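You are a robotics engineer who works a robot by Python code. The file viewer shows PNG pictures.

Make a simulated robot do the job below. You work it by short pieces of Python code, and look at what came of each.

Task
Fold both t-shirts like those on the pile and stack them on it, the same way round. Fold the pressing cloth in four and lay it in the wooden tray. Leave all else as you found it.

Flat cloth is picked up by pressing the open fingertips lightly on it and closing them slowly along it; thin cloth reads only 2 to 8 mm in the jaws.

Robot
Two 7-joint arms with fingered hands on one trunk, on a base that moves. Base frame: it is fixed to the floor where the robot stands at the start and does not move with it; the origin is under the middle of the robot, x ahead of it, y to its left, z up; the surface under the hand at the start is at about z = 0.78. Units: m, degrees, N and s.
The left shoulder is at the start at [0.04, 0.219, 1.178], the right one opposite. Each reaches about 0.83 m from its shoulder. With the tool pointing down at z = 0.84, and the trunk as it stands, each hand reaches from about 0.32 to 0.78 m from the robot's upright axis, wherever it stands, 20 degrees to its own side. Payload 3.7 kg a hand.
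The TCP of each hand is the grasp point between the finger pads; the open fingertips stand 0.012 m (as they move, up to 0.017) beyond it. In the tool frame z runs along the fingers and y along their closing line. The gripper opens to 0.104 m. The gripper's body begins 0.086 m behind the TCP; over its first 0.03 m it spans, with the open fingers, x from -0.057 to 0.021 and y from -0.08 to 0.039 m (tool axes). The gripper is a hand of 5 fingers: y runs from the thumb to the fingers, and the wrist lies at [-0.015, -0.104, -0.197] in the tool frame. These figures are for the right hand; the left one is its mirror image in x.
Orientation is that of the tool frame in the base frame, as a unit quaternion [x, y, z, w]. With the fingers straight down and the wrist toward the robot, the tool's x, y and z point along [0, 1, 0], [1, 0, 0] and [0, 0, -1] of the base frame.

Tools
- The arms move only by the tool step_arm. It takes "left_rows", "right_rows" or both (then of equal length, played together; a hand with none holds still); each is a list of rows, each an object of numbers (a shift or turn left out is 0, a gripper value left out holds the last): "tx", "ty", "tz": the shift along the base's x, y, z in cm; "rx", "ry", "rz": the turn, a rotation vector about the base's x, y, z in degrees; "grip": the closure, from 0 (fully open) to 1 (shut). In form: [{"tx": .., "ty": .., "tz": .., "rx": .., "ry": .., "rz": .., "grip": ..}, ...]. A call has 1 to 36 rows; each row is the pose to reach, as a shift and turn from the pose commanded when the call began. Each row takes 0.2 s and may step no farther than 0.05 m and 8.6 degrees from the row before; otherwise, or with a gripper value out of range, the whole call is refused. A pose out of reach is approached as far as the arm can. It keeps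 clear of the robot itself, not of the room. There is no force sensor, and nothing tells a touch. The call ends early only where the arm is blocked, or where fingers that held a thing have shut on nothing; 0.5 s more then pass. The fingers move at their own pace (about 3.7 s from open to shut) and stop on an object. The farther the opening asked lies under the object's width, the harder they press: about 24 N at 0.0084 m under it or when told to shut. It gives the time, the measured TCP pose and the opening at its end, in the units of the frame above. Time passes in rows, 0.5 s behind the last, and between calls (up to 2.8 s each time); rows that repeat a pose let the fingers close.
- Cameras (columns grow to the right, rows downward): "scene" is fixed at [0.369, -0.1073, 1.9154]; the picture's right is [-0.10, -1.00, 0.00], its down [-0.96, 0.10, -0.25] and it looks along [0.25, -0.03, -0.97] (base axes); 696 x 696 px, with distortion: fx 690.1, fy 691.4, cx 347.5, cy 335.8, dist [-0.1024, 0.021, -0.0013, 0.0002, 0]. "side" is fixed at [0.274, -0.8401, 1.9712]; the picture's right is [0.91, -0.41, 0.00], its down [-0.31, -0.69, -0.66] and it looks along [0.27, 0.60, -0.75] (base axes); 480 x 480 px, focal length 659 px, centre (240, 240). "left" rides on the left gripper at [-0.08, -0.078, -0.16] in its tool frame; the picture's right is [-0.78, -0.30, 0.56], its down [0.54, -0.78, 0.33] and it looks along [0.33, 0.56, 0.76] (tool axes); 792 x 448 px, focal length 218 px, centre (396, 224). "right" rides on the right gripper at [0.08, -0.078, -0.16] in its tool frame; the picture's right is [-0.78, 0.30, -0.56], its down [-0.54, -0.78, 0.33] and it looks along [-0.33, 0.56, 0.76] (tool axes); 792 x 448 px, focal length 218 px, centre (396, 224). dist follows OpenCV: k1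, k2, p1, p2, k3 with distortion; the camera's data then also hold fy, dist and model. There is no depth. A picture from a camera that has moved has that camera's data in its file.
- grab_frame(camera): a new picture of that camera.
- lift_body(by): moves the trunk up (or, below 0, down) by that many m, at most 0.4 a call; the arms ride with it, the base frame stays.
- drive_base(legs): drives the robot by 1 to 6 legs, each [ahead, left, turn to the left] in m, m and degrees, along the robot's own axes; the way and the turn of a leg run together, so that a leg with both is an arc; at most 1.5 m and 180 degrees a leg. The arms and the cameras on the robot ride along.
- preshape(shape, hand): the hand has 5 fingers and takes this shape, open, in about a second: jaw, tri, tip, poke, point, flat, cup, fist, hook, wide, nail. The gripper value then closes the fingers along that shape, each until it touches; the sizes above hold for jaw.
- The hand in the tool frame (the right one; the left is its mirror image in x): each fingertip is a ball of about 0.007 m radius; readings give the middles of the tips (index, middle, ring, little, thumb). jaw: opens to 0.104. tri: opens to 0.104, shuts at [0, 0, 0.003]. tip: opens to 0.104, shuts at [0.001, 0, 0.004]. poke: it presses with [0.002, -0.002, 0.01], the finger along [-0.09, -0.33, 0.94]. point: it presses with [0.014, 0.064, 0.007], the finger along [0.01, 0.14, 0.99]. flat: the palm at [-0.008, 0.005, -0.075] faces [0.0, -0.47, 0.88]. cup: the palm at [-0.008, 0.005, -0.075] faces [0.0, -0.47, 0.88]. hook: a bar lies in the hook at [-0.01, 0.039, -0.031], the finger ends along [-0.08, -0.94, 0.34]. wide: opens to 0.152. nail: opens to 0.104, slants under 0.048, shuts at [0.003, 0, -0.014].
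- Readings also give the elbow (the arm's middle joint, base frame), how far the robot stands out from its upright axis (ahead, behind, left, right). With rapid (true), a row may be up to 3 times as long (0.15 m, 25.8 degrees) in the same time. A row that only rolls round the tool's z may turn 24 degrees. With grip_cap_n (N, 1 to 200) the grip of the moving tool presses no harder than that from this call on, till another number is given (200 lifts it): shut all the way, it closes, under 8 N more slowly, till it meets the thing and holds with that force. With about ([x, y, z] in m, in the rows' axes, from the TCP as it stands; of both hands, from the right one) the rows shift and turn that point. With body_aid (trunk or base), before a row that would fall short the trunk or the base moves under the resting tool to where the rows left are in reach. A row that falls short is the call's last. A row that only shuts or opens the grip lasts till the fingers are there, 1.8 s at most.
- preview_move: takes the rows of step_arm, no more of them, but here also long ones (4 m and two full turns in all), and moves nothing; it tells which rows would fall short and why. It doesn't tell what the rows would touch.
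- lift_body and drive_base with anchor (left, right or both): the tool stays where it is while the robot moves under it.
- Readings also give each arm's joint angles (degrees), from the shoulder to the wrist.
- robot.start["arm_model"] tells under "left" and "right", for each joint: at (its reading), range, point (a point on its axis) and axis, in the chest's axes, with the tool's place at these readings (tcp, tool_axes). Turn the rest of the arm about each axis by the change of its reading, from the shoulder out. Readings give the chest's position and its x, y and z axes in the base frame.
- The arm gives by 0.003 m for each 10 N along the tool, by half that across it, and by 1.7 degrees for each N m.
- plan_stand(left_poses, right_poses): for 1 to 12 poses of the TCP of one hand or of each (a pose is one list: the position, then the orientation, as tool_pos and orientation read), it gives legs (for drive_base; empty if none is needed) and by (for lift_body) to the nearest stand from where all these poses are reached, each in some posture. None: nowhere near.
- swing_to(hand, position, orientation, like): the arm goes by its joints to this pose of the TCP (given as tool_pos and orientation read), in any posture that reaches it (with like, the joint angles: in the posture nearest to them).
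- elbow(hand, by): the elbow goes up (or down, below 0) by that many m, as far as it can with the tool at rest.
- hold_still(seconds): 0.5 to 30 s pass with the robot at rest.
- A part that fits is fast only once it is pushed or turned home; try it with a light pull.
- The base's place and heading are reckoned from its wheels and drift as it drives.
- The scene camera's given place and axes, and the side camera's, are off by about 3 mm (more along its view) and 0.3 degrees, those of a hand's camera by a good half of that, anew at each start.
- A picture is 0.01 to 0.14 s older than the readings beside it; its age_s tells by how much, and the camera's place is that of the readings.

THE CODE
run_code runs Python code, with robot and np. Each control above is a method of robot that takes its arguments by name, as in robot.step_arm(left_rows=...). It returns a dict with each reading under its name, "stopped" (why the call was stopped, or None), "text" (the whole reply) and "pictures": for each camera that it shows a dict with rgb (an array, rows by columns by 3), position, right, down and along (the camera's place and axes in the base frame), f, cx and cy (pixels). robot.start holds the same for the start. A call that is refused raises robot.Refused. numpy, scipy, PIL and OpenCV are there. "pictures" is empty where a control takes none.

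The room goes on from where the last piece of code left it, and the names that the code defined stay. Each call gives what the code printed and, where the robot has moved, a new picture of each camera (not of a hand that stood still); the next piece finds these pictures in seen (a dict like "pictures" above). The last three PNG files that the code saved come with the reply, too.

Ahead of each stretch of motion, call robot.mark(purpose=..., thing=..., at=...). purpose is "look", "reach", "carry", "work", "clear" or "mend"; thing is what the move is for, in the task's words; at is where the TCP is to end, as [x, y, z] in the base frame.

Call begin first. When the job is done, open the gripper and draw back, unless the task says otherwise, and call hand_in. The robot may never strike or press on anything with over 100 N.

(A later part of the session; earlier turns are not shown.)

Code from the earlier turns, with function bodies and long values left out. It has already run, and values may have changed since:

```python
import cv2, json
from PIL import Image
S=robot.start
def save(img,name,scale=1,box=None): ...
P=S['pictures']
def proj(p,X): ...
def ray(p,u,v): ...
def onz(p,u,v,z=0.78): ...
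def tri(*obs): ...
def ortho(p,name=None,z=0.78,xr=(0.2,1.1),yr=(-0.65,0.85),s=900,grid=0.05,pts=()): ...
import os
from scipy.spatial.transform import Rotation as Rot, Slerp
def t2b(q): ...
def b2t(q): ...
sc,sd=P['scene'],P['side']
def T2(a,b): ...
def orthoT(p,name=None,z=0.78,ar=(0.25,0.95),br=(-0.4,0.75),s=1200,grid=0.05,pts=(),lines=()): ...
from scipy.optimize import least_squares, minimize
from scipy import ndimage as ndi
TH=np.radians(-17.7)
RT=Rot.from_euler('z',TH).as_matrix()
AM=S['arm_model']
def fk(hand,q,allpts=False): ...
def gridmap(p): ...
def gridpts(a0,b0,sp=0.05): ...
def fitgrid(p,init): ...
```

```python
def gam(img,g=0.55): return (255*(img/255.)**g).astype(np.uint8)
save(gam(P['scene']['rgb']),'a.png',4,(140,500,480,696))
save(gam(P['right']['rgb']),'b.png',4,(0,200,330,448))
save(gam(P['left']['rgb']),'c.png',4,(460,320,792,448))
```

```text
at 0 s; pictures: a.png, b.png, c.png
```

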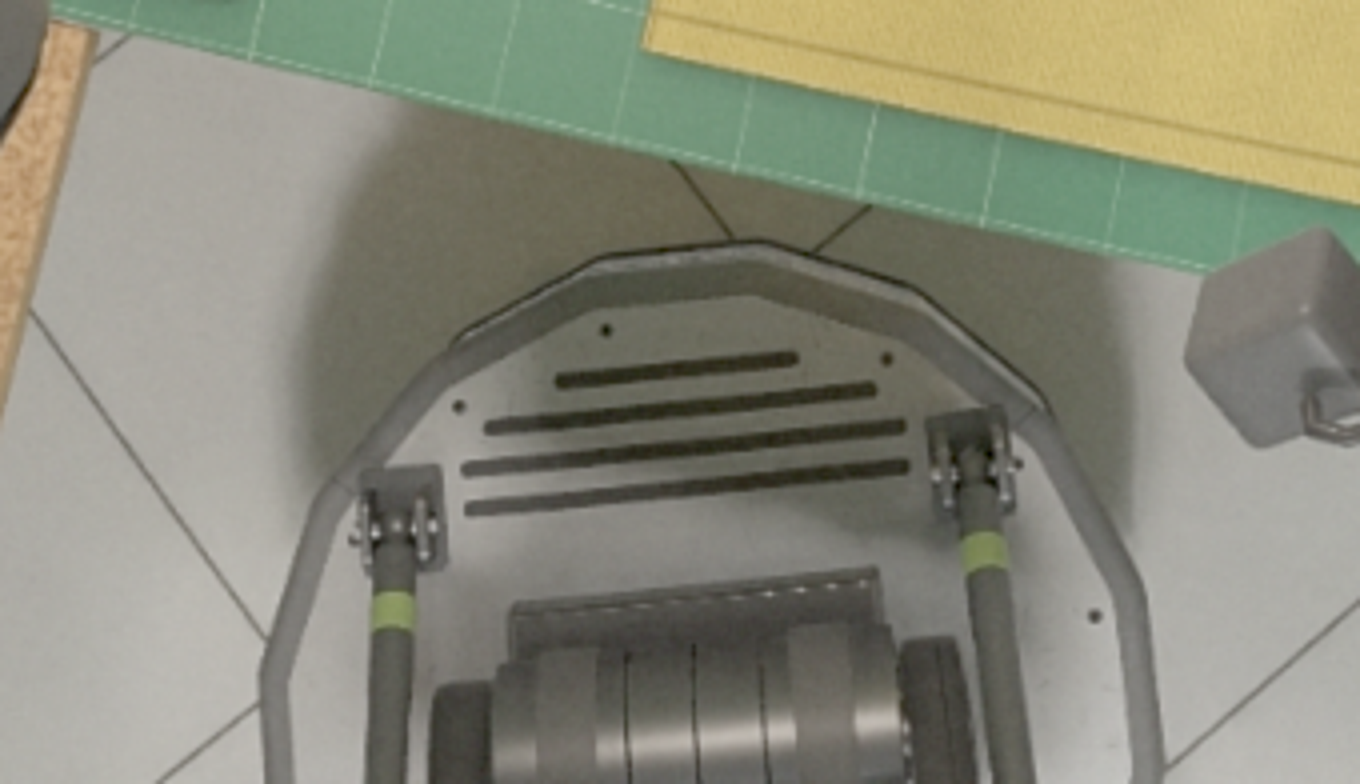

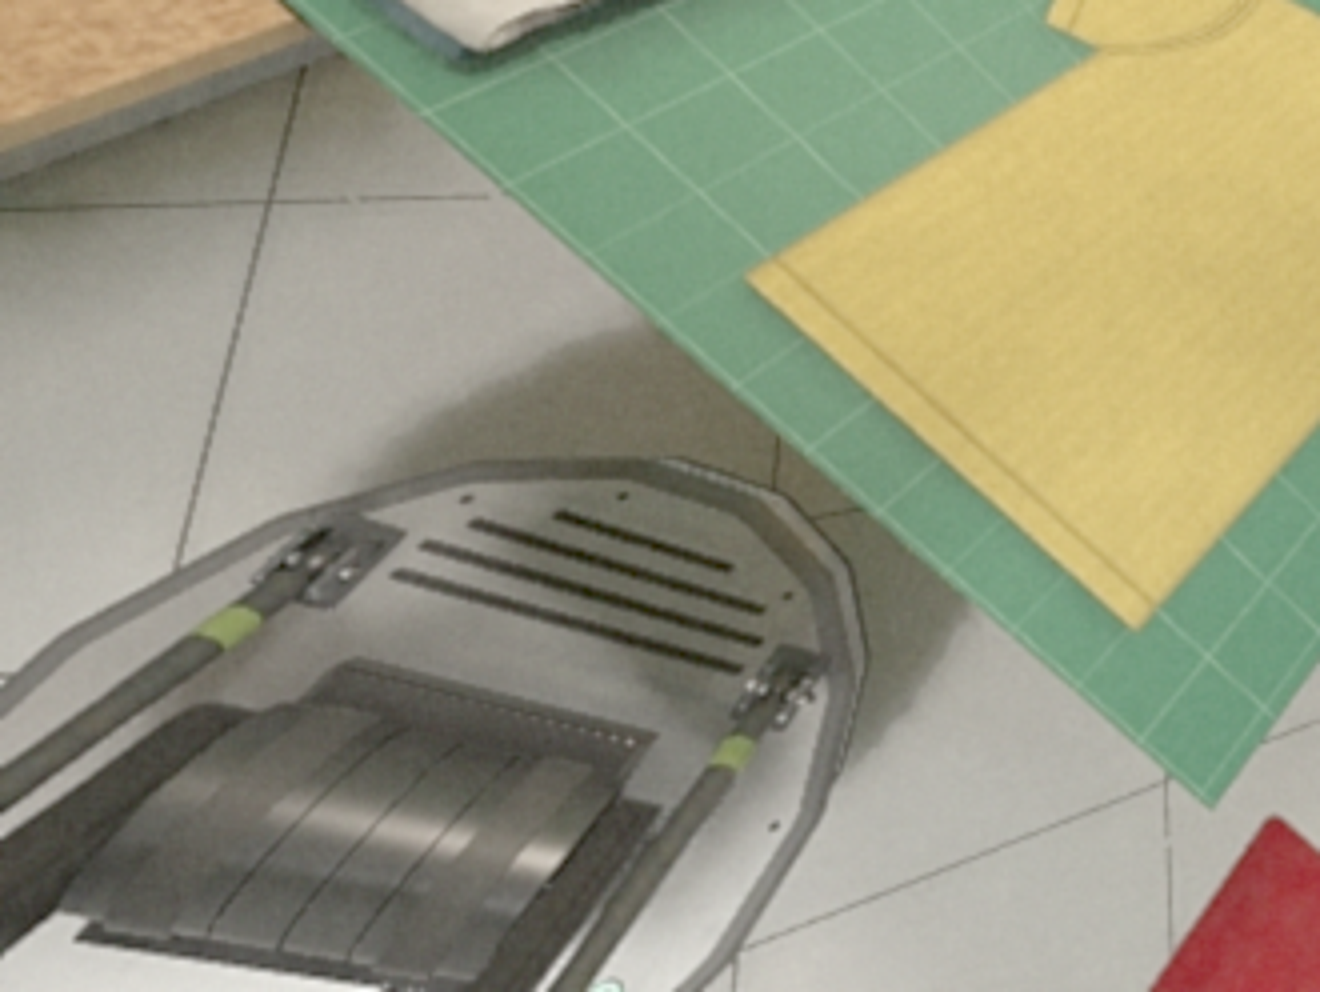

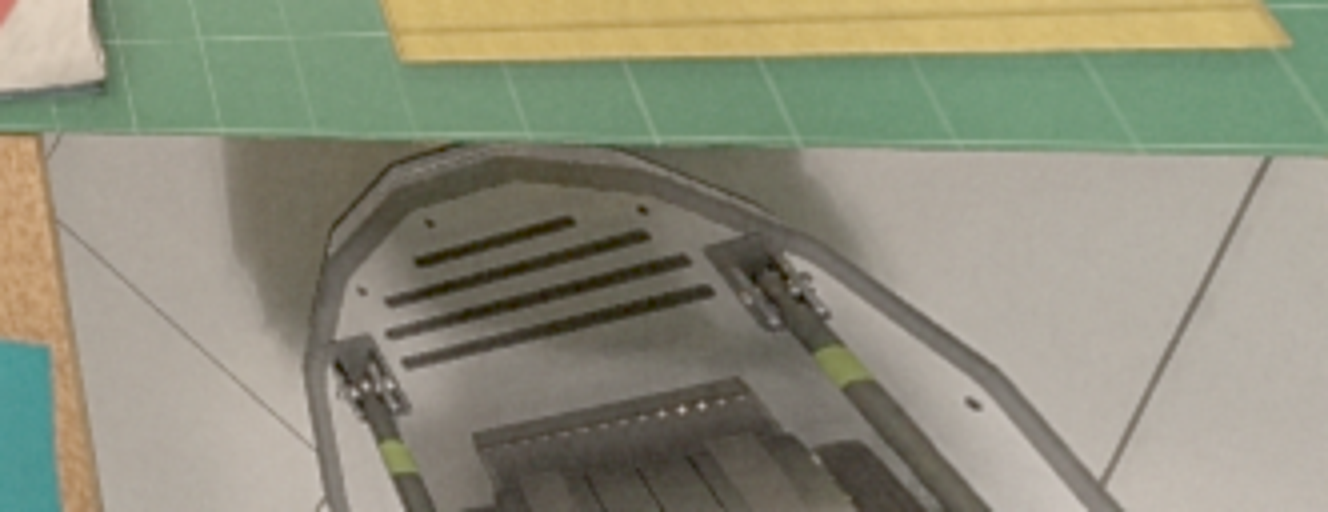

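```python
ZT=0.783
R0=np.array([[0,1,0],[1,0,0],[0,0,-1]],float).T
def ori(yaw=0,pitch=0,roll=0):
    # table frame. yaw: heading of thumb->fingers line; pitch>0: fingers point forward (wrist back/low); roll>0: wrist leans to the hand's right
    return Rot.from_euler('z',yaw,degrees=True).as_matrix()@Rot.from_euler('y',-pitch,degrees=True).as_matrix()@Rot.from_euler('x',roll,degrees=True).as_matrix()@R0
_M={}
for h in ('left','right'):
    m=AM[h]; ax=np.array(m['axis']); ax/=np.linalg.norm(ax,axis=1)[:,None]
    K=np.array([[[0,-a[2],a[1]],[a[2],0,-a[0]],[-a[1],a[0],0]] for a in ax])
    U,_,Vt=np.linalg.svd(np.array(m['tool_axes']).T)
    _M[h]=(ax,np.array(m['point']),K,K@K,np.array(m['at']),np.array(m['tcp']),U@Vt,np.array(m['range']))
def fk(hand,q,allpts=False):
    ax,pt,K,K2,at,tcp,Rt0,rng=_M[hand]; R=np.eye(3); t=np.zeros(3); pts=np.zeros((7,3));axs=np.zeros((7,3))
    d=np.radians(np.asarray(q)-at); Ri=np.eye(3)+np.sin(d)[:,None,None]*K+(1-np.cos(d))[:,None,None]*K2
    for i in range(7):
        pts[i]=R@pt[i]+t; axs[i]=R@ax[i]; t=R@(pt[i]-Ri[i]@pt[i])+t; R=R@Ri[i]
    return (R@tcp+t,R@Rt0,pts,axs) if allpts else (R@tcp+t,R@Rt0)
def ik(hand,p,R,q0,it=60,k=0.15):
    rng=_M[hand][7]; q=np.array(q0,float); mid=rng.mean(1); half=(rng[:,1]-rng[:,0])/2
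    for i in range(it):
        pos,Rt,pts,axs=fk(hand,q,True)
        e=np.r_[p-pos,0.25*Rot.from_matrix(R@Rt.T).as_rotvec()]
        J=np.vstack([np.cross(axs,pos-pts).T,0.25*axs.T])
        Ji=J.T@np.linalg.inv(J@J.T+1e-4*np.eye(6))
        g=-((q-mid)/half)**5*k*(i<it-6)
        dq=Ji@e+(np.eye(7)-Ji@J)@g
        dq*=min(1,0.25/max(1e-9,abs(dq).max()))
        q=np.clip(q+np.degrees(dq),rng[:,0]+2,rng[:,1]-2)
    pos,Rt=fk(hand,q)
    return q,np.linalg.norm(p-pos),np.degrees(Rot.from_matrix(R@Rt.T).magnitude())
def chk(hand,poses,base=(0.11,-0.02,0),cz=1.177,q0=None):
    Rb=Rot.from_euler('z',base[2],degrees=True).as_matrix(); c=np.array([base[0],base[1],cz])
    q=np.array(AM[hand]['at'] if q0 is None else q0)
    for p,o in poses:
        pc=Rb.T@(np.array(p)-c); Rc=Rb.T@ori(*o)
        q,ep,er=ik(hand,pc,Rc,q)
        el=Rb@fk(hand,q,True)[2][3]+c
        print(hand,p,o,q.round(0),'err %.3f %.0f'%(ep,er),'elbow',el.round(2))
z=0.795
for base in [(0.11,-0.02,0),(0.15,-0.03,0)]:
    print(base)
    chk('left',[((0.66,0.15,z),(-60,0,0)),((0.66,0.02,0.9),(-60,0,0)),((0.66,-0.12,z),(-60,0,0)),((0.66,-0.12,z),(-60,0,20)),((0.39,-0.205,z),(-60,0,0)),((0.39,-0.205,z),(-90,0,0)),((0.39,-0.1,z),(-90,0,0)),((0.75,0.0,z),(0,0,0)),((0.39,0.0,z),(0,0,0)),((0.38,0.39,0.83),(0,0,0)),((0.75,0.35,0.83),(0,0,0)),((0.46,0.6,0.83),(0,0,0))],base)
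    chk('right',[((0.39,0.07,z),(60,0,0)),((0.39,0.07,z),(90,0,0)),((0.39,-0.03,z),(90,0,0)),((0.66,-0.29,z),(60,0,0)),((0.66,-0.02,z),(60,0,0)),((0.75,-0.14,z),(0,0,0)),((0.39,-0.14,z),(0,0,0)),((0.38,0.28,0.83),(60,0,0))],base)
```

```text
(0.11, -0.02, 0)
left (0.66, 0.15, 0.795) (-60, 0, 0) [ 60.  40. -75.  74.  91. -47. -37.] err 0.000 0 elbow [0.37 0.39 1.05]
left (0.66, 0.02, 0.9) (-60, 0, 0) [ 69.  28. -72.  82.  77. -59. -11.] err 0.000 0 elbow [0.42 0.33 1.08]
left (0.66, -0.12, 0.795) (-60, 0, 0) [ 61.   3. -74.  57.  65. -49. -11.] err 0.000 0 elbow [0.43 0.2  1.03]
left (0.66, -0.12, 0.795) (-60, 0, 20) [ 58.   3. -78.  70.  33. -52.   6.] err 0.000 0 elbow [0.42 0.2  1.01]
left (0.39, -0.205, 0.795) (-60, 0, 0) [ 41.   0. -84. 103.  22. -72.  35.] err 0.000 0 elbow [0.36 0.18 0.94]
left (0.39, -0.205, 0.795) (-90, 0, 0) [ 48.   2. -84.  96.  49. -60.  -1.] err 0.000 0 elbow [0.39 0.19 0.97]
left (0.39, -0.1, 0.795) (-90, 0, 0) [ 45.  21. -80. 113.  52. -61.  -6.] err 0.000 0 elbow [0.36 0.29 0.96]
left (0.75, 0.0, 0.795) (0, 0, 0) [ 58.   4. -63.  54.  23. -62.  50.] err 0.000 0 elbow [0.42 0.2  1.02]
left (0.39, 0.0, 0.795) (0, 0, 0) [   7.   15.  -64.  130.  -21. -102.   58.] err 0.000 0 elbow [0.2  0.27 0.87]
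left (0.38, 0.39, 0.83) (0, 0, 0) [ 13. 109. -69. 132.  -9. -25. 105.] err 0.000 0 elbow [0.14 0.51 1.26]
left (0.75, 0.35, 0.83) (0, 0, 0) [ 48.  37. -36.  61.  45. -58.   8.] err 0.000 0 elbow [0.35 0.38 1.02]
left (0.46, 0.6, 0.83) (0, 0, 0) [ 50.  97. -86.  82. 132. -23. -44.] err 0.000 0 elbow [0.13 0.52 1.19]
right (0.39, 0.07, 0.795) (60, 0, 0) [  66.   16. -107.  119. -154.   60. -120.] err 0.000 0 elbow [ 0.43 -0.31  1.04]
right (0.39, 0.07, 0.795) (90, 0, 0) [  85.   11. -123.  112. -132.   27. -145.] err 0.000 0 elbow [ 0.46 -0.28  1.14]
right (0.39, -0.03, 0.795) (90, 0, 0) [  89.   28. -131.  122. -135.   21. -152.] err 0.000 0 elbow [ 0.44 -0.37  1.16]
right (0.66, -0.29, 0.795) (60, 0, 0) [ 100.   35. -145.   69. -162.  -32. -101.] err 0.100 13 elbow [ 0.41 -0.41  1.21]
right (0.66, -0.02, 0.795) (60, 0, 0) [ 100.    2. -145.   71. -155.  -11.  -85.] err 0.068 8 elbow [ 0.46 -0.24  1.21]
right (0.75, -0.14, 0.795) (0, 0, 0) [  78.   21. -107.   64. -128.   45. -112.] err 0.000 0 elbow [ 0.44 -0.33  1.11]
right (0.39, -0.14, 0.795) (0, 0, 0) [  81.   29. -137.  141. -162.   91.  -49.] err 0.019 5 elbow [ 0.43 -0.38  1.12]
right (0.38, 0.28, 0.83) (60, 0, 0) [  71.  -21. -105.   82. -139.   59. -120.] err 0.019 2 elbow [ 0.42 -0.11  1.08]
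(0.15, -0.03, 0)
left (0.66, 0.15, 0.795) (-60, 0, 0) [ 59.  47. -79.  86.  89. -44. -31.] err 0.000 0 elbow [0.39 0.41 1.06]
left (0.66, 0.02, 0.9) (-60, 0, 0) [ 68.  34. -74.  94.  74. -58.  -4.] err 0.000 0 elbow [0.44 0.35 1.08]
left (0.66, -0.12, 0.795) (-60, 0, 0) [ 58.   9. -76.  72.  58. -51.  -0.] err 0.000 0 elbow [0.46 0.22 1.01]
left (0.66, -0.12, 0.795) (-60, 0, 20) [ 54.   8. -79.  82.  28. -57.  12.] err 0.000 0 elbow [0.45 0.21 1.  ]
left (0.39, -0.205, 0.795) (-60, 0, 0) [ 36.   1. -86. 109.  16. -77.  37.] err 0.000 0 elbow [0.38 0.18 0.92]
left (0.39, -0.205, 0.795) (-90, 0, 0) [ 45.   4. -85. 104.  43. -64.   5.] err 0.000 0 elbow [0.41 0.19 0.95]
left (0.39, -0.1, 0.795) (-90, 0, 0) [ 41.  23. -81. 120.  45. -63.  -1.] err 0.000 0 elbow [0.39 0.29 0.95]
left (0.75, 0.0, 0.795) (0, 0, 0) [ 52.  10. -62.  70.  19. -69.  54.] err 0.000 0 elbow [0.44 0.23 0.99]
left (0.39, 0.0, 0.795) (0, 0, 0) [-11.  12. -58. 135. -34. -96.  47.] err 0.000 0 elbow [0.14 0.24 0.87]
left (0.38, 0.39, 0.83) (0, 0, 0) [-37.  17.  49. 134.  53. -77. -19.] err 0.000 0 elbow [0.02 0.3  0.93]
left (0.75, 0.35, 0.83) (0, 0, 0) [ 35.  31.  -9.  74.  32. -69.  -1.] err 0.000 0 elbow [0.36 0.35 0.96]
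left (0.46, 0.6, 0.83) (0, 0, 0) [-21.  47.  47.  84.  70. -71. -37.] err 0.000 0 elbow [0.13 0.43 0.98]
right (0.39, 0.07, 0.795) (60, 0, 0) [  64.   11. -111.  122. -159.   66. -113.] err 0.000 0 elbow [ 0.47 -0.29  1.04]
right (0.39, 0.07, 0.795) (90, 0, 0) [  78.   11. -118.  116. -138.   37. -143.] err 0.000 0 elbow [ 0.49 -0.29  1.1 ]
right (0.39, -0.03, 0.795) (90, 0, 0) [  79.   31. -122.  127. -140.   33. -152.] err 0.000 0 elbow [ 0.46 -0.4   1.11]
right (0.66, -0.29, 0.795) (60, 0, 0) [ 105.   40. -145.   83. -162.  -25. -103.] err 0.121 14 elbow [ 0.43 -0.44  1.23]
right (0.66, -0.02, 0.795) (60, 0, 0) [ 102.    3. -145.   82. -130.   -3. -112.] err 0.050 5 elbow [ 0.5  -0.26  1.23]
right (0.75, -0.14, 0.795) (0, 0, 0) [  78.   25. -107.   77. -136.   51. -103.] err 0.000 0 elbow [ 0.48 -0.36  1.11]
right (0.39, -0.14, 0.795) (0, 0, 0) [  83.   13. -145.  142. -162.   97.  -31.] err 0.010 2 elbow [ 0.5  -0.31  1.13]
right (0.38, 0.28, 0.83) (60, 0, 0) [  65.  -21. -103.   85. -144.   65. -118.] err 0.047 4 elbow [ 0.45 -0.12  1.05]
at 0 s; pictures: none, as the robot has not moved
```

```python
X,e=tri((sc,586,657),(P['right'],319,404)); print('red corner',b2t(X),e)
save(gam(P['right']['rgb']),'a.png',4,(270,280,560,448))
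save(gam(P['scene']['rgb']),'b.png',3,(500,330,696,696))
for uv in [(425,448),(462,312),(402,400)]:
    print(uv,[b2t(onz(P['right'],*uv,z)).round(2) for z in (0,0.4,0.78)])
X,e=tri((sc,140+760/4,500+242/4),(P['right'],775/4,200+495/4)); print('base front',X,e)
```

```text
red corner [ 0.3315929  -0.18976814  1.267     ] [0.0413, 0.0413]
(425, 448) [array([ 0.5 , -1.49, -0.  ]), array([ 0.46, -1.1 ,  0.4 ]), array([ 0.43, -0.73,  0.78])]
(462, 312) [array([ 1.45, -1.35,  0.  ]), array([ 1.15, -1.  ,  0.4 ]), array([ 0.86, -0.66,  0.78])]
(402, 400) [array([ 0.61, -1.17,  0.  ]), array([ 0.54, -0.87,  0.4 ]), array([ 0.48, -0.58,  0.78])]
base front [ 0.2556 -0.0548  0.1662] [0.0115, 0.0115]
at 0 s; pictures: a.png, b.png
```

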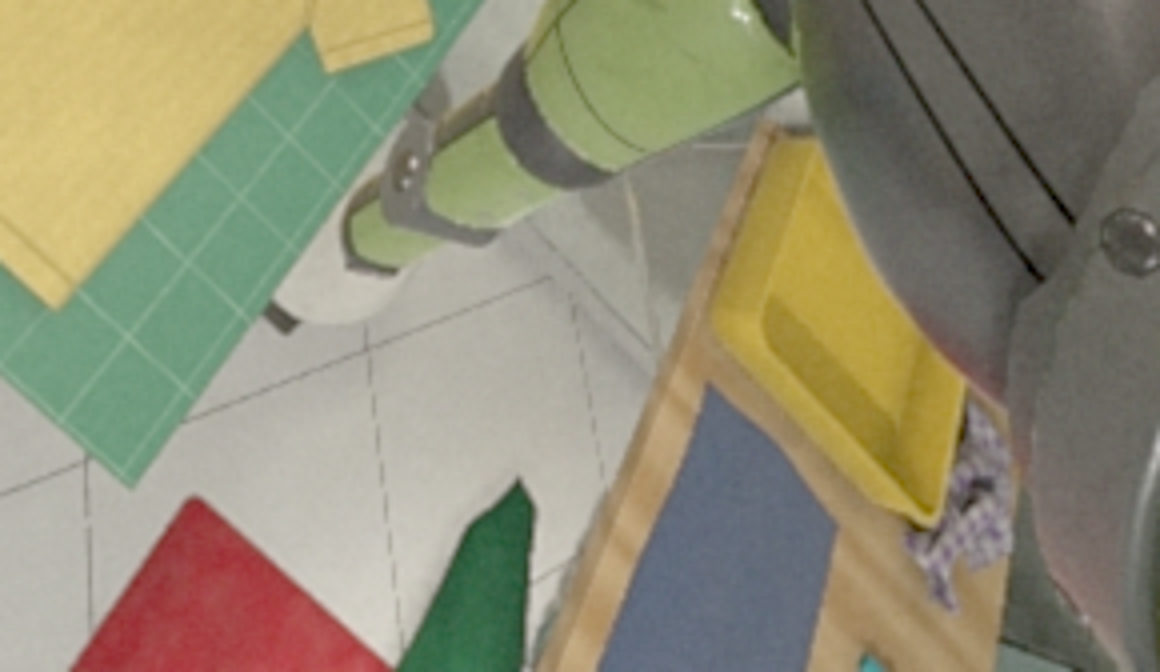

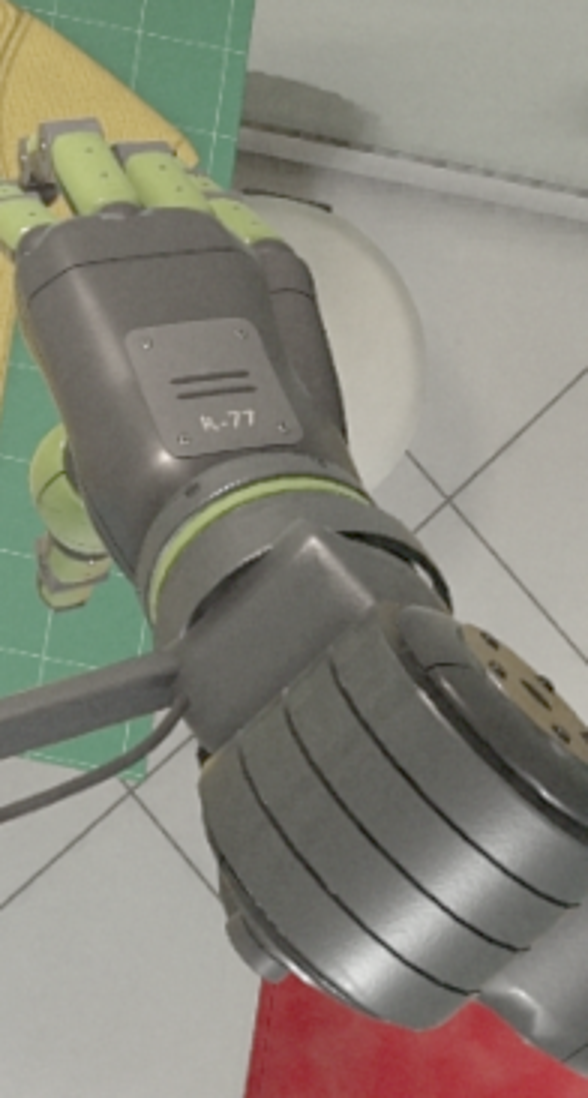

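```python
LAST=S
def show(r):
    global LAST
    LAST=r
    print('t',r['t'],'stopped',r['stopped'])
    for h in ('left','right'):
        R=RT.T@Rot.from_quat(r[h+'_orientation']).as_matrix()@R0.T
        e=Rot.from_matrix(R).as_euler('ZYX',degrees=True)
        print(h,b2t(r[h+'_tool_pos']).round(4),'ypr',np.round([e[0],-e[1],e[2]],1),'w',r[h+'_width'],'q',r[h+'_joint angles'],'el',b2t(r[h+'_elbow']).round(2))
def mark(purpose,thing,at): robot.mark(purpose=purpose,thing=thing,at=[round(float(v),3) for v in t2b(at)])
mark('reach','yellow t-shirt',(0.66,0.15,0.80))
r=robot.drive_base(legs=[[0.115,-0.037,-17.7]])
show(r); print(r['text'])
```

```text
t 2.0 stopped None
left [0.6091 0.0175 1.297 ] ypr [0.  0.2 0. ] w 0.1037 q [131.5, 18.6, -87.8, 79.6, 93.3, -94.2, 61.4] el [0.39 0.28 1.38]
right [ 0.5165 -0.282   1.2847] ypr [-0.2 -0.7  0.2] w 0.1037 q [142.9, 57.9, -93.1, 105.5, -78.6, 98.0, -131.8] el [ 0.27 -0.5   1.33]
t: 2.0
left_tool_pos: [0.5856, -0.1685, 1.297]
left_orientation: [0.807, 0.59, 0.001, 0.001]
left_width: 0.1037
left_shape: jaw
left_fingertips: [[-0.005, 0.0587, 0.0029], [0.0112, 0.059, 0.0039], [0.0277, 0.0602, -0.0001], [0.042, 0.0572, -0.0193], [-0.0005, -0.0591, 0.0018]]
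left_joint angles: [131.5, 18.6, -87.8, 79.6, 93.3, -94.2, 61.4]
left_elbow: [0.457, 0.1499, 1.3822]
right_tool_pos: [0.4063, -0.4257, 1.2847]
right_orientation: [0.808, 0.588, -0.002, -0.006]
right_width: 0.1037
right_shape: jaw
right_fingertips: [[0.006, 0.0585, 0.0031], [-0.0105, 0.059, 0.0039], [-0.0277, 0.0591, 0.0001], [-0.0429, 0.0569, -0.0193], [0.0004, -0.059, 0.0016]]
right_joint angles: [142.9, 57.9, -93.1, 105.5, -78.6, 98.0, -131.8]
right_elbow: [0.1059, -0.5549, 1.3251]
trunk travel left (down, up): [-0.415, 0.057]
robot x, y, heading: [0.1056, -0.059, -17.8]
stands out: [0.57, 0.33, 0.36, 0.55]
chest position: [0.1093, -0.0567, 1.1774]
chest axes: [[0.9516, -0.3074, -0.0023], [0.3074, 0.9516, 0.0016], [0.0017, -0.0023, 1.0]]
at 2 s; pictures: scene, right, left, side
```

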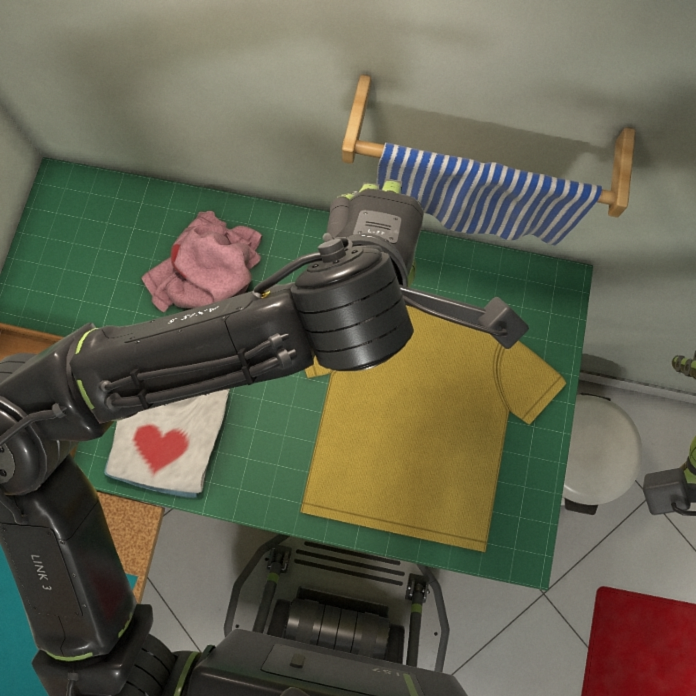

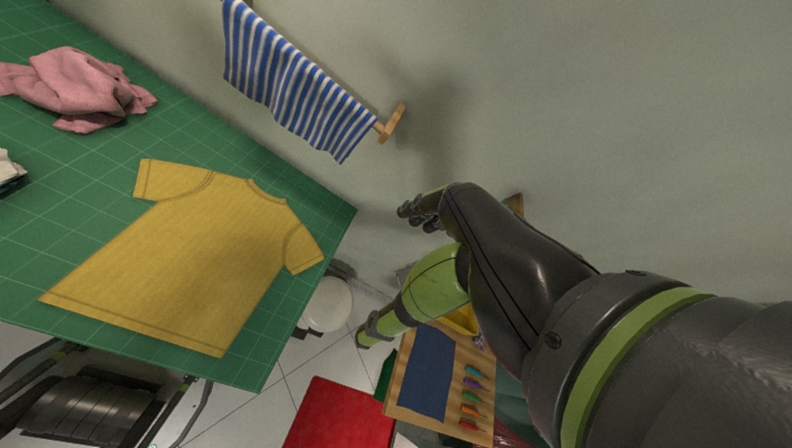

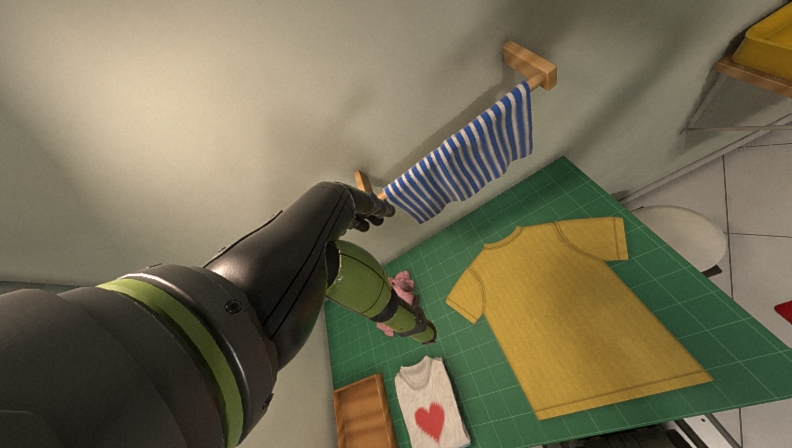

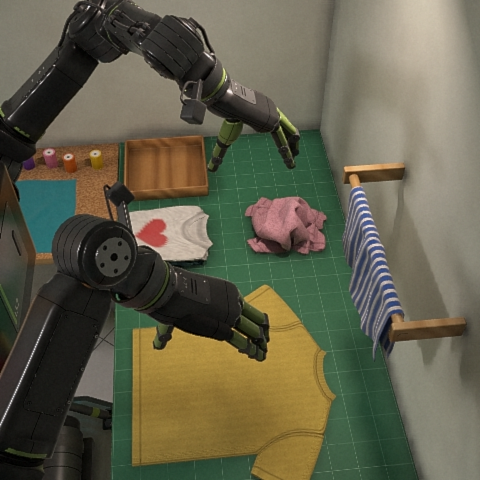

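```python
from scipy.interpolate import PchipInterpolator, CubicSpline
CMD={}
def sync(r=None,hands=('left','right')):
    r=r or LAST
    for h in hands:
        CMD[h]=dict(p=b2t(r[h+'_tool_pos']),R=RT.T@Rot.from_quat(r[h+'_orientation']).as_matrix(),g=CMD.get(h,{}).get('g',0.0))
sync()
def ypr(R):
    e=Rot.from_matrix(R@R0.T).as_euler('ZYX',degrees=True); return np.array([e[0],-e[1],e[2]])
def path(h,keys):
    """keys: list of (row, pos|None, ypr|None, grip|None); smooth (pchip) from the commanded pose. Returns list of (p,R,g)."""
    c=CMD[h]; n=keys[-1][0]; out=[]
    def ch(idx,v0,ang=False):
        ts=[0];vs=[np.atleast_1d(np.array(v0,float))]
        for k in keys:
            if len(k)>idx and k[idx] is not None: ts.append(k[0]);vs.append(np.atleast_1d(np.array(k[idx],float)))
        if ang and len(vs)>1: vs[0][0]+=360*np.round((vs[1][0]-vs[0][0])/360)
        ts=[-1]+ts+[ts[-1]+1]; vs=[vs[0]]+vs+[vs[-1]]
        tt=np.minimum(np.arange(1,n+1),ts[-1])
        if idx==3: return np.interp(tt,ts,np.array(vs)[:,0])
        return PchipInterpolator(ts,np.array(vs))(tt)
    Ps=ch(1,c['p']); Os=ch(2,ypr(c['R']),True); Gs=ch(3,c['g'])
    return [(Ps[i],ori(*Os[i]),float(Gs[i])) for i in range(n)]
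def rows(h,pl,c=None):
    c=c or CMD[h]; out=[]
    for p,R,g in pl:
        d=t2b(p-c['p'])*100; rv=np.degrees(t2b(Rot.from_matrix(R@c['R'].T).as_rotvec()))
        out.append(dict(tx=d[0],ty=d[1],tz=d[2],rx=rv[0],ry=rv[1],rz=rv[2],grip=min(1,max(0,g))))
    return [{k:round(float(v),4) for k,v in o.items()} for o in out]
def steps(h,pl):
    pp=[(CMD[h]['p'],CMD[h]['R'])]+[(p,R) for p,R,g in pl]
    return max(np.linalg.norm(a[0]-b[0]) for a,b in zip(pp,pp[1:])),max(np.degrees(Rot.from_matrix(a[1]@b[1].T).magnitude()) for a,b in zip(pp,pp[1:]))
def prep(L,R):
    pls={h:(path(h,k) if isinstance(k[0][0],(int,float)) else list(k)) for h,k in (('left',L),('right',R)) if k}
    n=max(len(v) for v in pls.values())
    for h in pls: pls[h]+= [pls[h][-1]]*(n-len(pls[h]))
    return pls,n
def preview(L=None,R=None):
    pls,n=prep(L,R)
    for h in pls: print(h,'max step',np.round(steps(h,pls[h]),3),'n',n)
    idx=np.unique(np.round(np.linspace(0,n-1,min(n,36))).astype(int))
    r=robot.preview_move(**{h+'_rows':rows(h,[pls[h][i] for i in idx]) for h in pls}); print(r['text'])
def go(L=None,R=None,quiet=False,**kw):
    global LAST
    pls,n=prep(L,R)
    for h in pls:
        s=steps(h,pls[h]); lim=3 if kw.get('rapid') else 1
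        assert s[0]<=0.0499*lim and s[1]<=8.59*lim,(h,s)
    for i in range(0,n,36):
        r=robot.step_arm(**{h+'_rows':rows(h,pls[h][i:i+36]) for h in pls},**kw); LAST=r
        for h in pls:
            p,Rm,g=pls[h][i:i+36][-1]; CMD[h]=dict(p=np.array(p),R=Rm,g=g)
        if r['stopped']:
            print('STOPPED',r['text']); sync(r,list(pls)); break
    if not quiet:
        show(r)
        for h in pls: print(h,'dev mm',((b2t(r[h+'_tool_pos'])-CMD[h]['p'])*1000).round(1),'tips',r[h+'_fingertips'])
    return r
def swing(h,p,o,like):
    r=robot.swing_to(hand=h,position=[float(v) for v in t2b(p)],orientation=[float(v) for v in Rot.from_matrix(RT@ori(*o)).as_quat()],like=[float(v) for v in like])
    show(r); sync(r,[h]); return r
def G(w): return 1-w/0.104
def chestT(r=None):
    r=r or LAST
    return b2t(r['chest position']),RT.T@np.array(r['chest axes']).T
def ikT(h,p,o,q0=None,r=None):
    c,Rc=chestT(r); q0=(r or LAST)[h+'_joint angles'] if q0 is None else q0
    Rm=ori(*o) if len(np.shape(o))==1 else o
    return ik(h,Rc.T@(np.array(p)-c),Rc.T@Rm,q0)
print(np.array(LAST['chest axes']), chestT())
for k in ('left','right'): print(k,fitgrid(seen[k],(0.34,-0.262)))
orthoT(seen['scene'],'a.png',z=0.785,ar=(0.3,0.82),br=(-0.36,0.46),s=1600)
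print(ikT('right',(0.40,0.065,0.85),(75,0,0),[50,20,-80,110,50,-60,0]))
print(ikT('left',(0.66,0.145,0.85),(-60,0,0)))
```

```text
[[ 0.9516 -0.3074 -0.0023]
 [ 0.3074  0.9516  0.0016]
 [ 0.0017 -0.0023  1.    ]] (array([ 0.12136457, -0.02078509,  1.1774    ]), array([[ 1.00001243,  0.00353028,  0.0023188 ],
       [-0.00353028,  1.00001243, -0.00167427],
       [-0.0023    ,  0.0016    ,  1.        ]]))
left (array([ 0.3396, -0.2605, -0.0056,  0.7827,  0.0091, -0.0012]), np.float64(-2.211))
right (array([ 0.3498, -0.2645, -0.003 ,  0.7783, -0.0049, -0.0022]), np.float64(-0.804))
(array([ 50.72139344,  19.49423728, -81.02843985, 122.23305763,
        42.52370244, -69.34186048,  20.87112785]), np.float64(3.387999773988765e-16), np.float64(3.019383620864562e-14))
(array([ 65.47798026,  44.60089429, -76.45248614,  83.82924064,
        90.1356554 , -50.39396172, -28.62968555]), np.float64(1.6653345369377348e-16), np.float64(3.204897682795666e-14))
at 2 s; pictures: a.png
```

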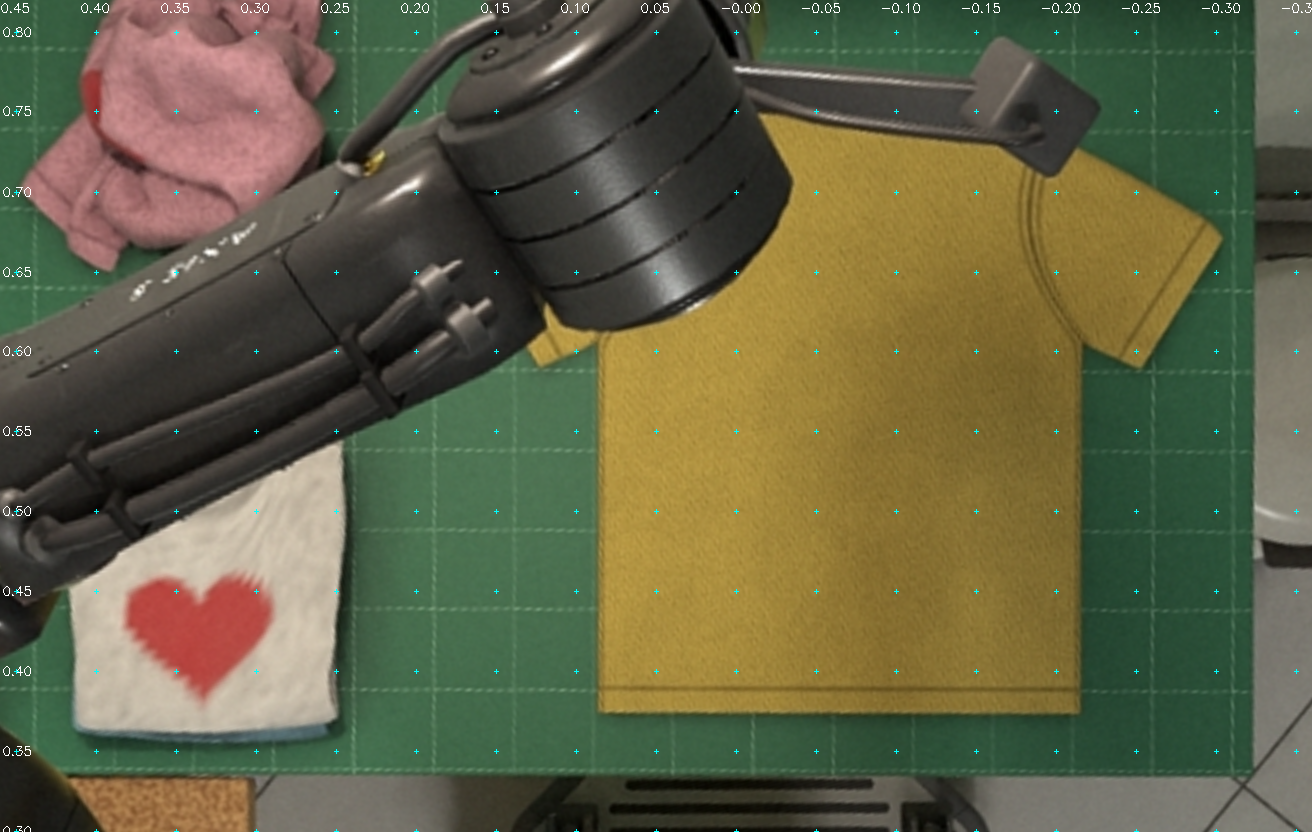

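```python
Lk=[(7,(0.63,0.11,1.05),(-35,0,0),None),(14,(0.666,0.142,0.835),(-60,0,0),G(0.04))]
preview(L=Lk)
mark('reach','yellow t-shirt, left sleeve',(0.666,0.142,0.835))
go(L=Lk)
mark('reach','yellow t-shirt, left hem corner',(0.40,0.04,0.90))
swing('right',(0.40,0.04,0.90),(70,0,0),[55,24,-80,122,45,-65,15])
```

```text
left max step [0.05  6.675] n 14
every row is in reach
left fingertips at the last pose, as now bent (base frame): [[0.683, -0.123, 0.833], [0.7, -0.12, 0.832], [0.717, -0.118, 0.836], [0.731, -0.112, 0.855], [0.664, -0.007, 0.834]]
Traceback (most recent call last):
  File "code11", line 5, in <module>
    go(L=Lk)
    ~~^^^^^^
  File "code10", line 49, in go
    assert s[0]<=0.0499*lim and s[1]<=8.59*lim,(h,s)
           ^^^^^^^^^^^^^^^^^^^^^^^^^^^^^^^^^^^
AssertionError: ('left', (np.float64(0.050320170604363085), np.float64(6.674720514035881)))
at 2 s; pictures: scene, side
```

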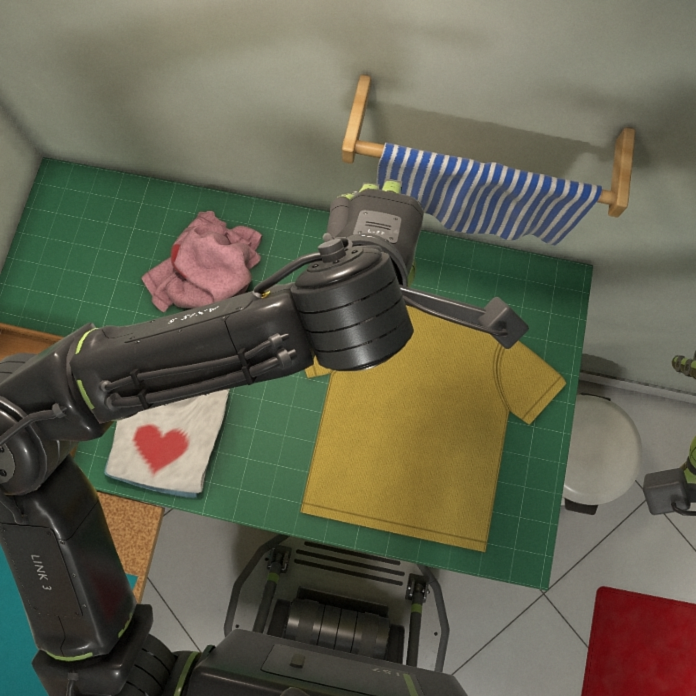

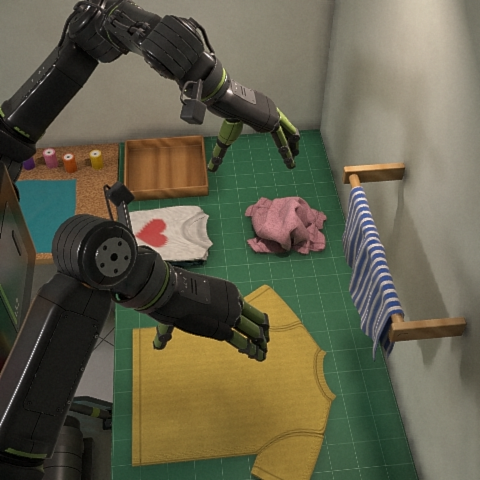

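```python
Lk=[(8,(0.63,0.11,1.05),(-35,0,0),None),(15,(0.666,0.142,0.835),(-60,0,0),G(0.04))]
mark('reach','yellow t-shirt, left sleeve',(0.666,0.142,0.835))
go(L=Lk)
mark('reach','yellow t-shirt, left hem corner',(0.40,0.04,0.90))
swing('right',(0.40,0.04,0.90),(70,0,0),[55,24,-80,122,45,-65,15])
```

```text
t 6.1 stopped None
left [0.6642 0.1436 0.8361] ypr [-59.8   0.1   0.1] w 0.0396 q [75.1, 44.2, -93.6, 82.2, 99.5, -40.7, -30.5] el [0.39 0.41 1.12]
right [ 0.5161 -0.2808  1.2848] ypr [-0.2 -0.6  0.2] w 0.1037 q [142.9, 58.0, -93.1, 105.4, -78.6, 98.0, -132.0] el [ 0.27 -0.5   1.33]
left dev mm [-1.8  1.6  1.1] tips [[-0.0065, 0.0269, 0.0042], [0.0113, 0.0268, 0.0044], [0.0266, 0.0283, -0.0004], [0.0431, 0.0295, -0.0118], [0.0002, -0.0286, 0.0024]]
t 11.2 stopped None
left [0.6646 0.1446 0.8359] ypr [-59.8   0.2  -0. ] w 0.0396 q [75.1, 44.3, -93.6, 82.2, 99.5, -40.7, -30.5] el [0.39 0.41 1.12]
right [0.4004 0.0406 0.9   ] ypr [70.3 -0.   0. ] w 0.1037 q [53.2, 22.0, -74.7, 130.9, 45.7, -78.1, 27.3] el [ 0.4  -0.34  1.  ]
at 11 s; pictures: scene, right, left, side
```

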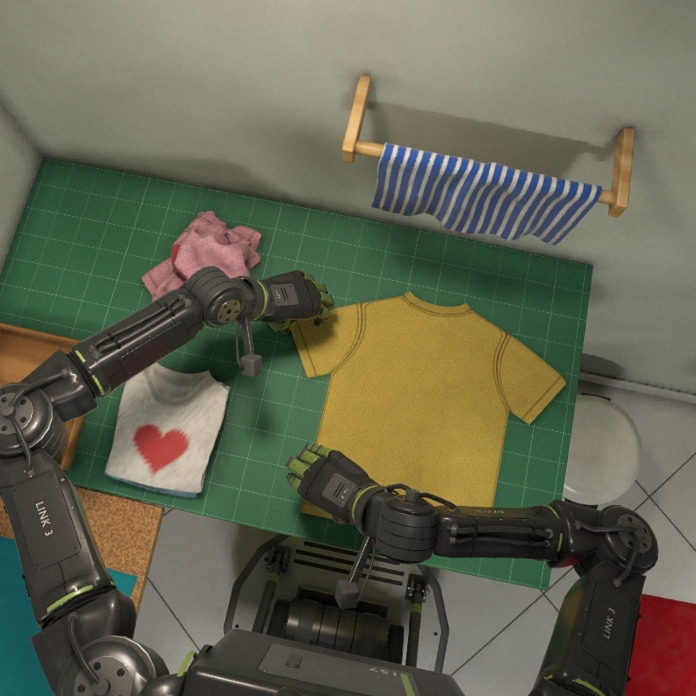

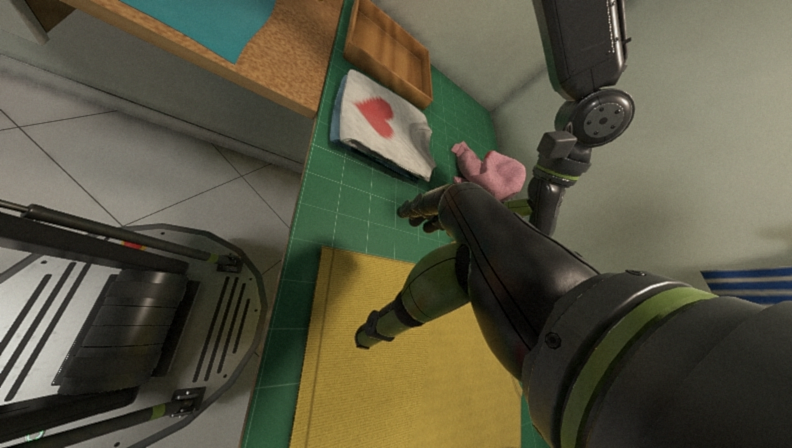

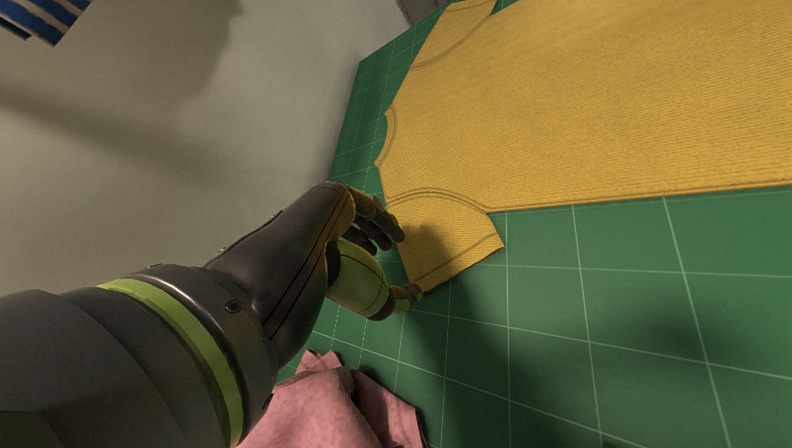

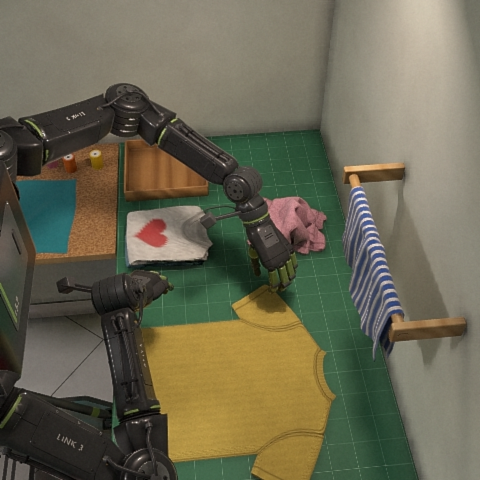

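```python
def gridmap(p):
    g=p['rgb'].astype(np.float32); 
    L=g.mean(2); r=(L-ndi.median_filter(L,9))/(ndi.median_filter(L,9)+10)*80
    green=(g[...,1]>g[...,0]*1.25)&(g[...,1]>g[...,2]*1.1)
    green=ndi.binary_erosion(ndi.binary_closing(green,iterations=2),iterations=3)
    return np.clip(r,0,25)*green,green
def fithand(p,rad=0.28,ctr=None):
    """fit shift (da,db), yaw, z and tilts of the mat as this camera sees it, near the camera."""
    G0,green=gridmap(p); c=b2t(p['position'])[:2] if ctr is None else np.array(ctr)
    q=gridpts(0.3387,-0.26); q=q[np.linalg.norm(q-c,axis=1)<rad]
    def uvs(x):
        d=q-c; cs,sn=np.cos(x[2]),np.sin(x[2])
        q3=np.c_[c[0]+x[0]+cs*d[:,0]-sn*d[:,1],c[1]+x[1]+sn*d[:,0]+cs*d[:,1],x[3]+x[4]*d[:,0]+x[5]*d[:,1]]
        return proj(p,t2b(q3))
    x=np.array([0,0,0,0.783,0,0.])
    for sig in (4,2,0.8):
        Gm=ndi.gaussian_filter(G0,sig)
        def cost(x):
            uv=uvs(x); return -ndi.map_coordinates(Gm,[uv[:,1],uv[:,0]],order=1).mean()*(1-20*(x[4]**2+x[5]**2))
        r=minimize(cost,x,method='Nelder-Mead',options=dict(initial_simplex=np.vstack([x,x+np.diag([.002,.002,.004,.002,.005,.005])]),xatol=1e-5,fatol=1e-5,maxiter=1500)); x=r.x
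    return x.round(4),round(float(r.fun),2)
for k in ('left','right'): print(k,fithand(seen[k],ctr=CMD[k]['p'][:2]))
orthoT(seen['left'],'a.png',z=0.784,ar=(0.5,0.82),br=(-0.05,0.3),s=3000)
orthoT(seen['right'],'b.png',z=0.784,ar=(0.3,0.62),br=(-0.1,0.45),s=2400)
save(seen['right']['rgb'],'c.png',6,(310,50,540,200))
```

```text
left (array([ 5.00e-04, -7.00e-03, -4.40e-03,  7.82e-01,  8.20e-03, -1.90e-03]), -2.7)
right (array([-6.400e-03, -3.700e-03,  1.000e-04,  7.804e-01, -6.200e-03,
        2.100e-03]), -1.64)
at 11 s; pictures: a.png, b.png, c.png
```

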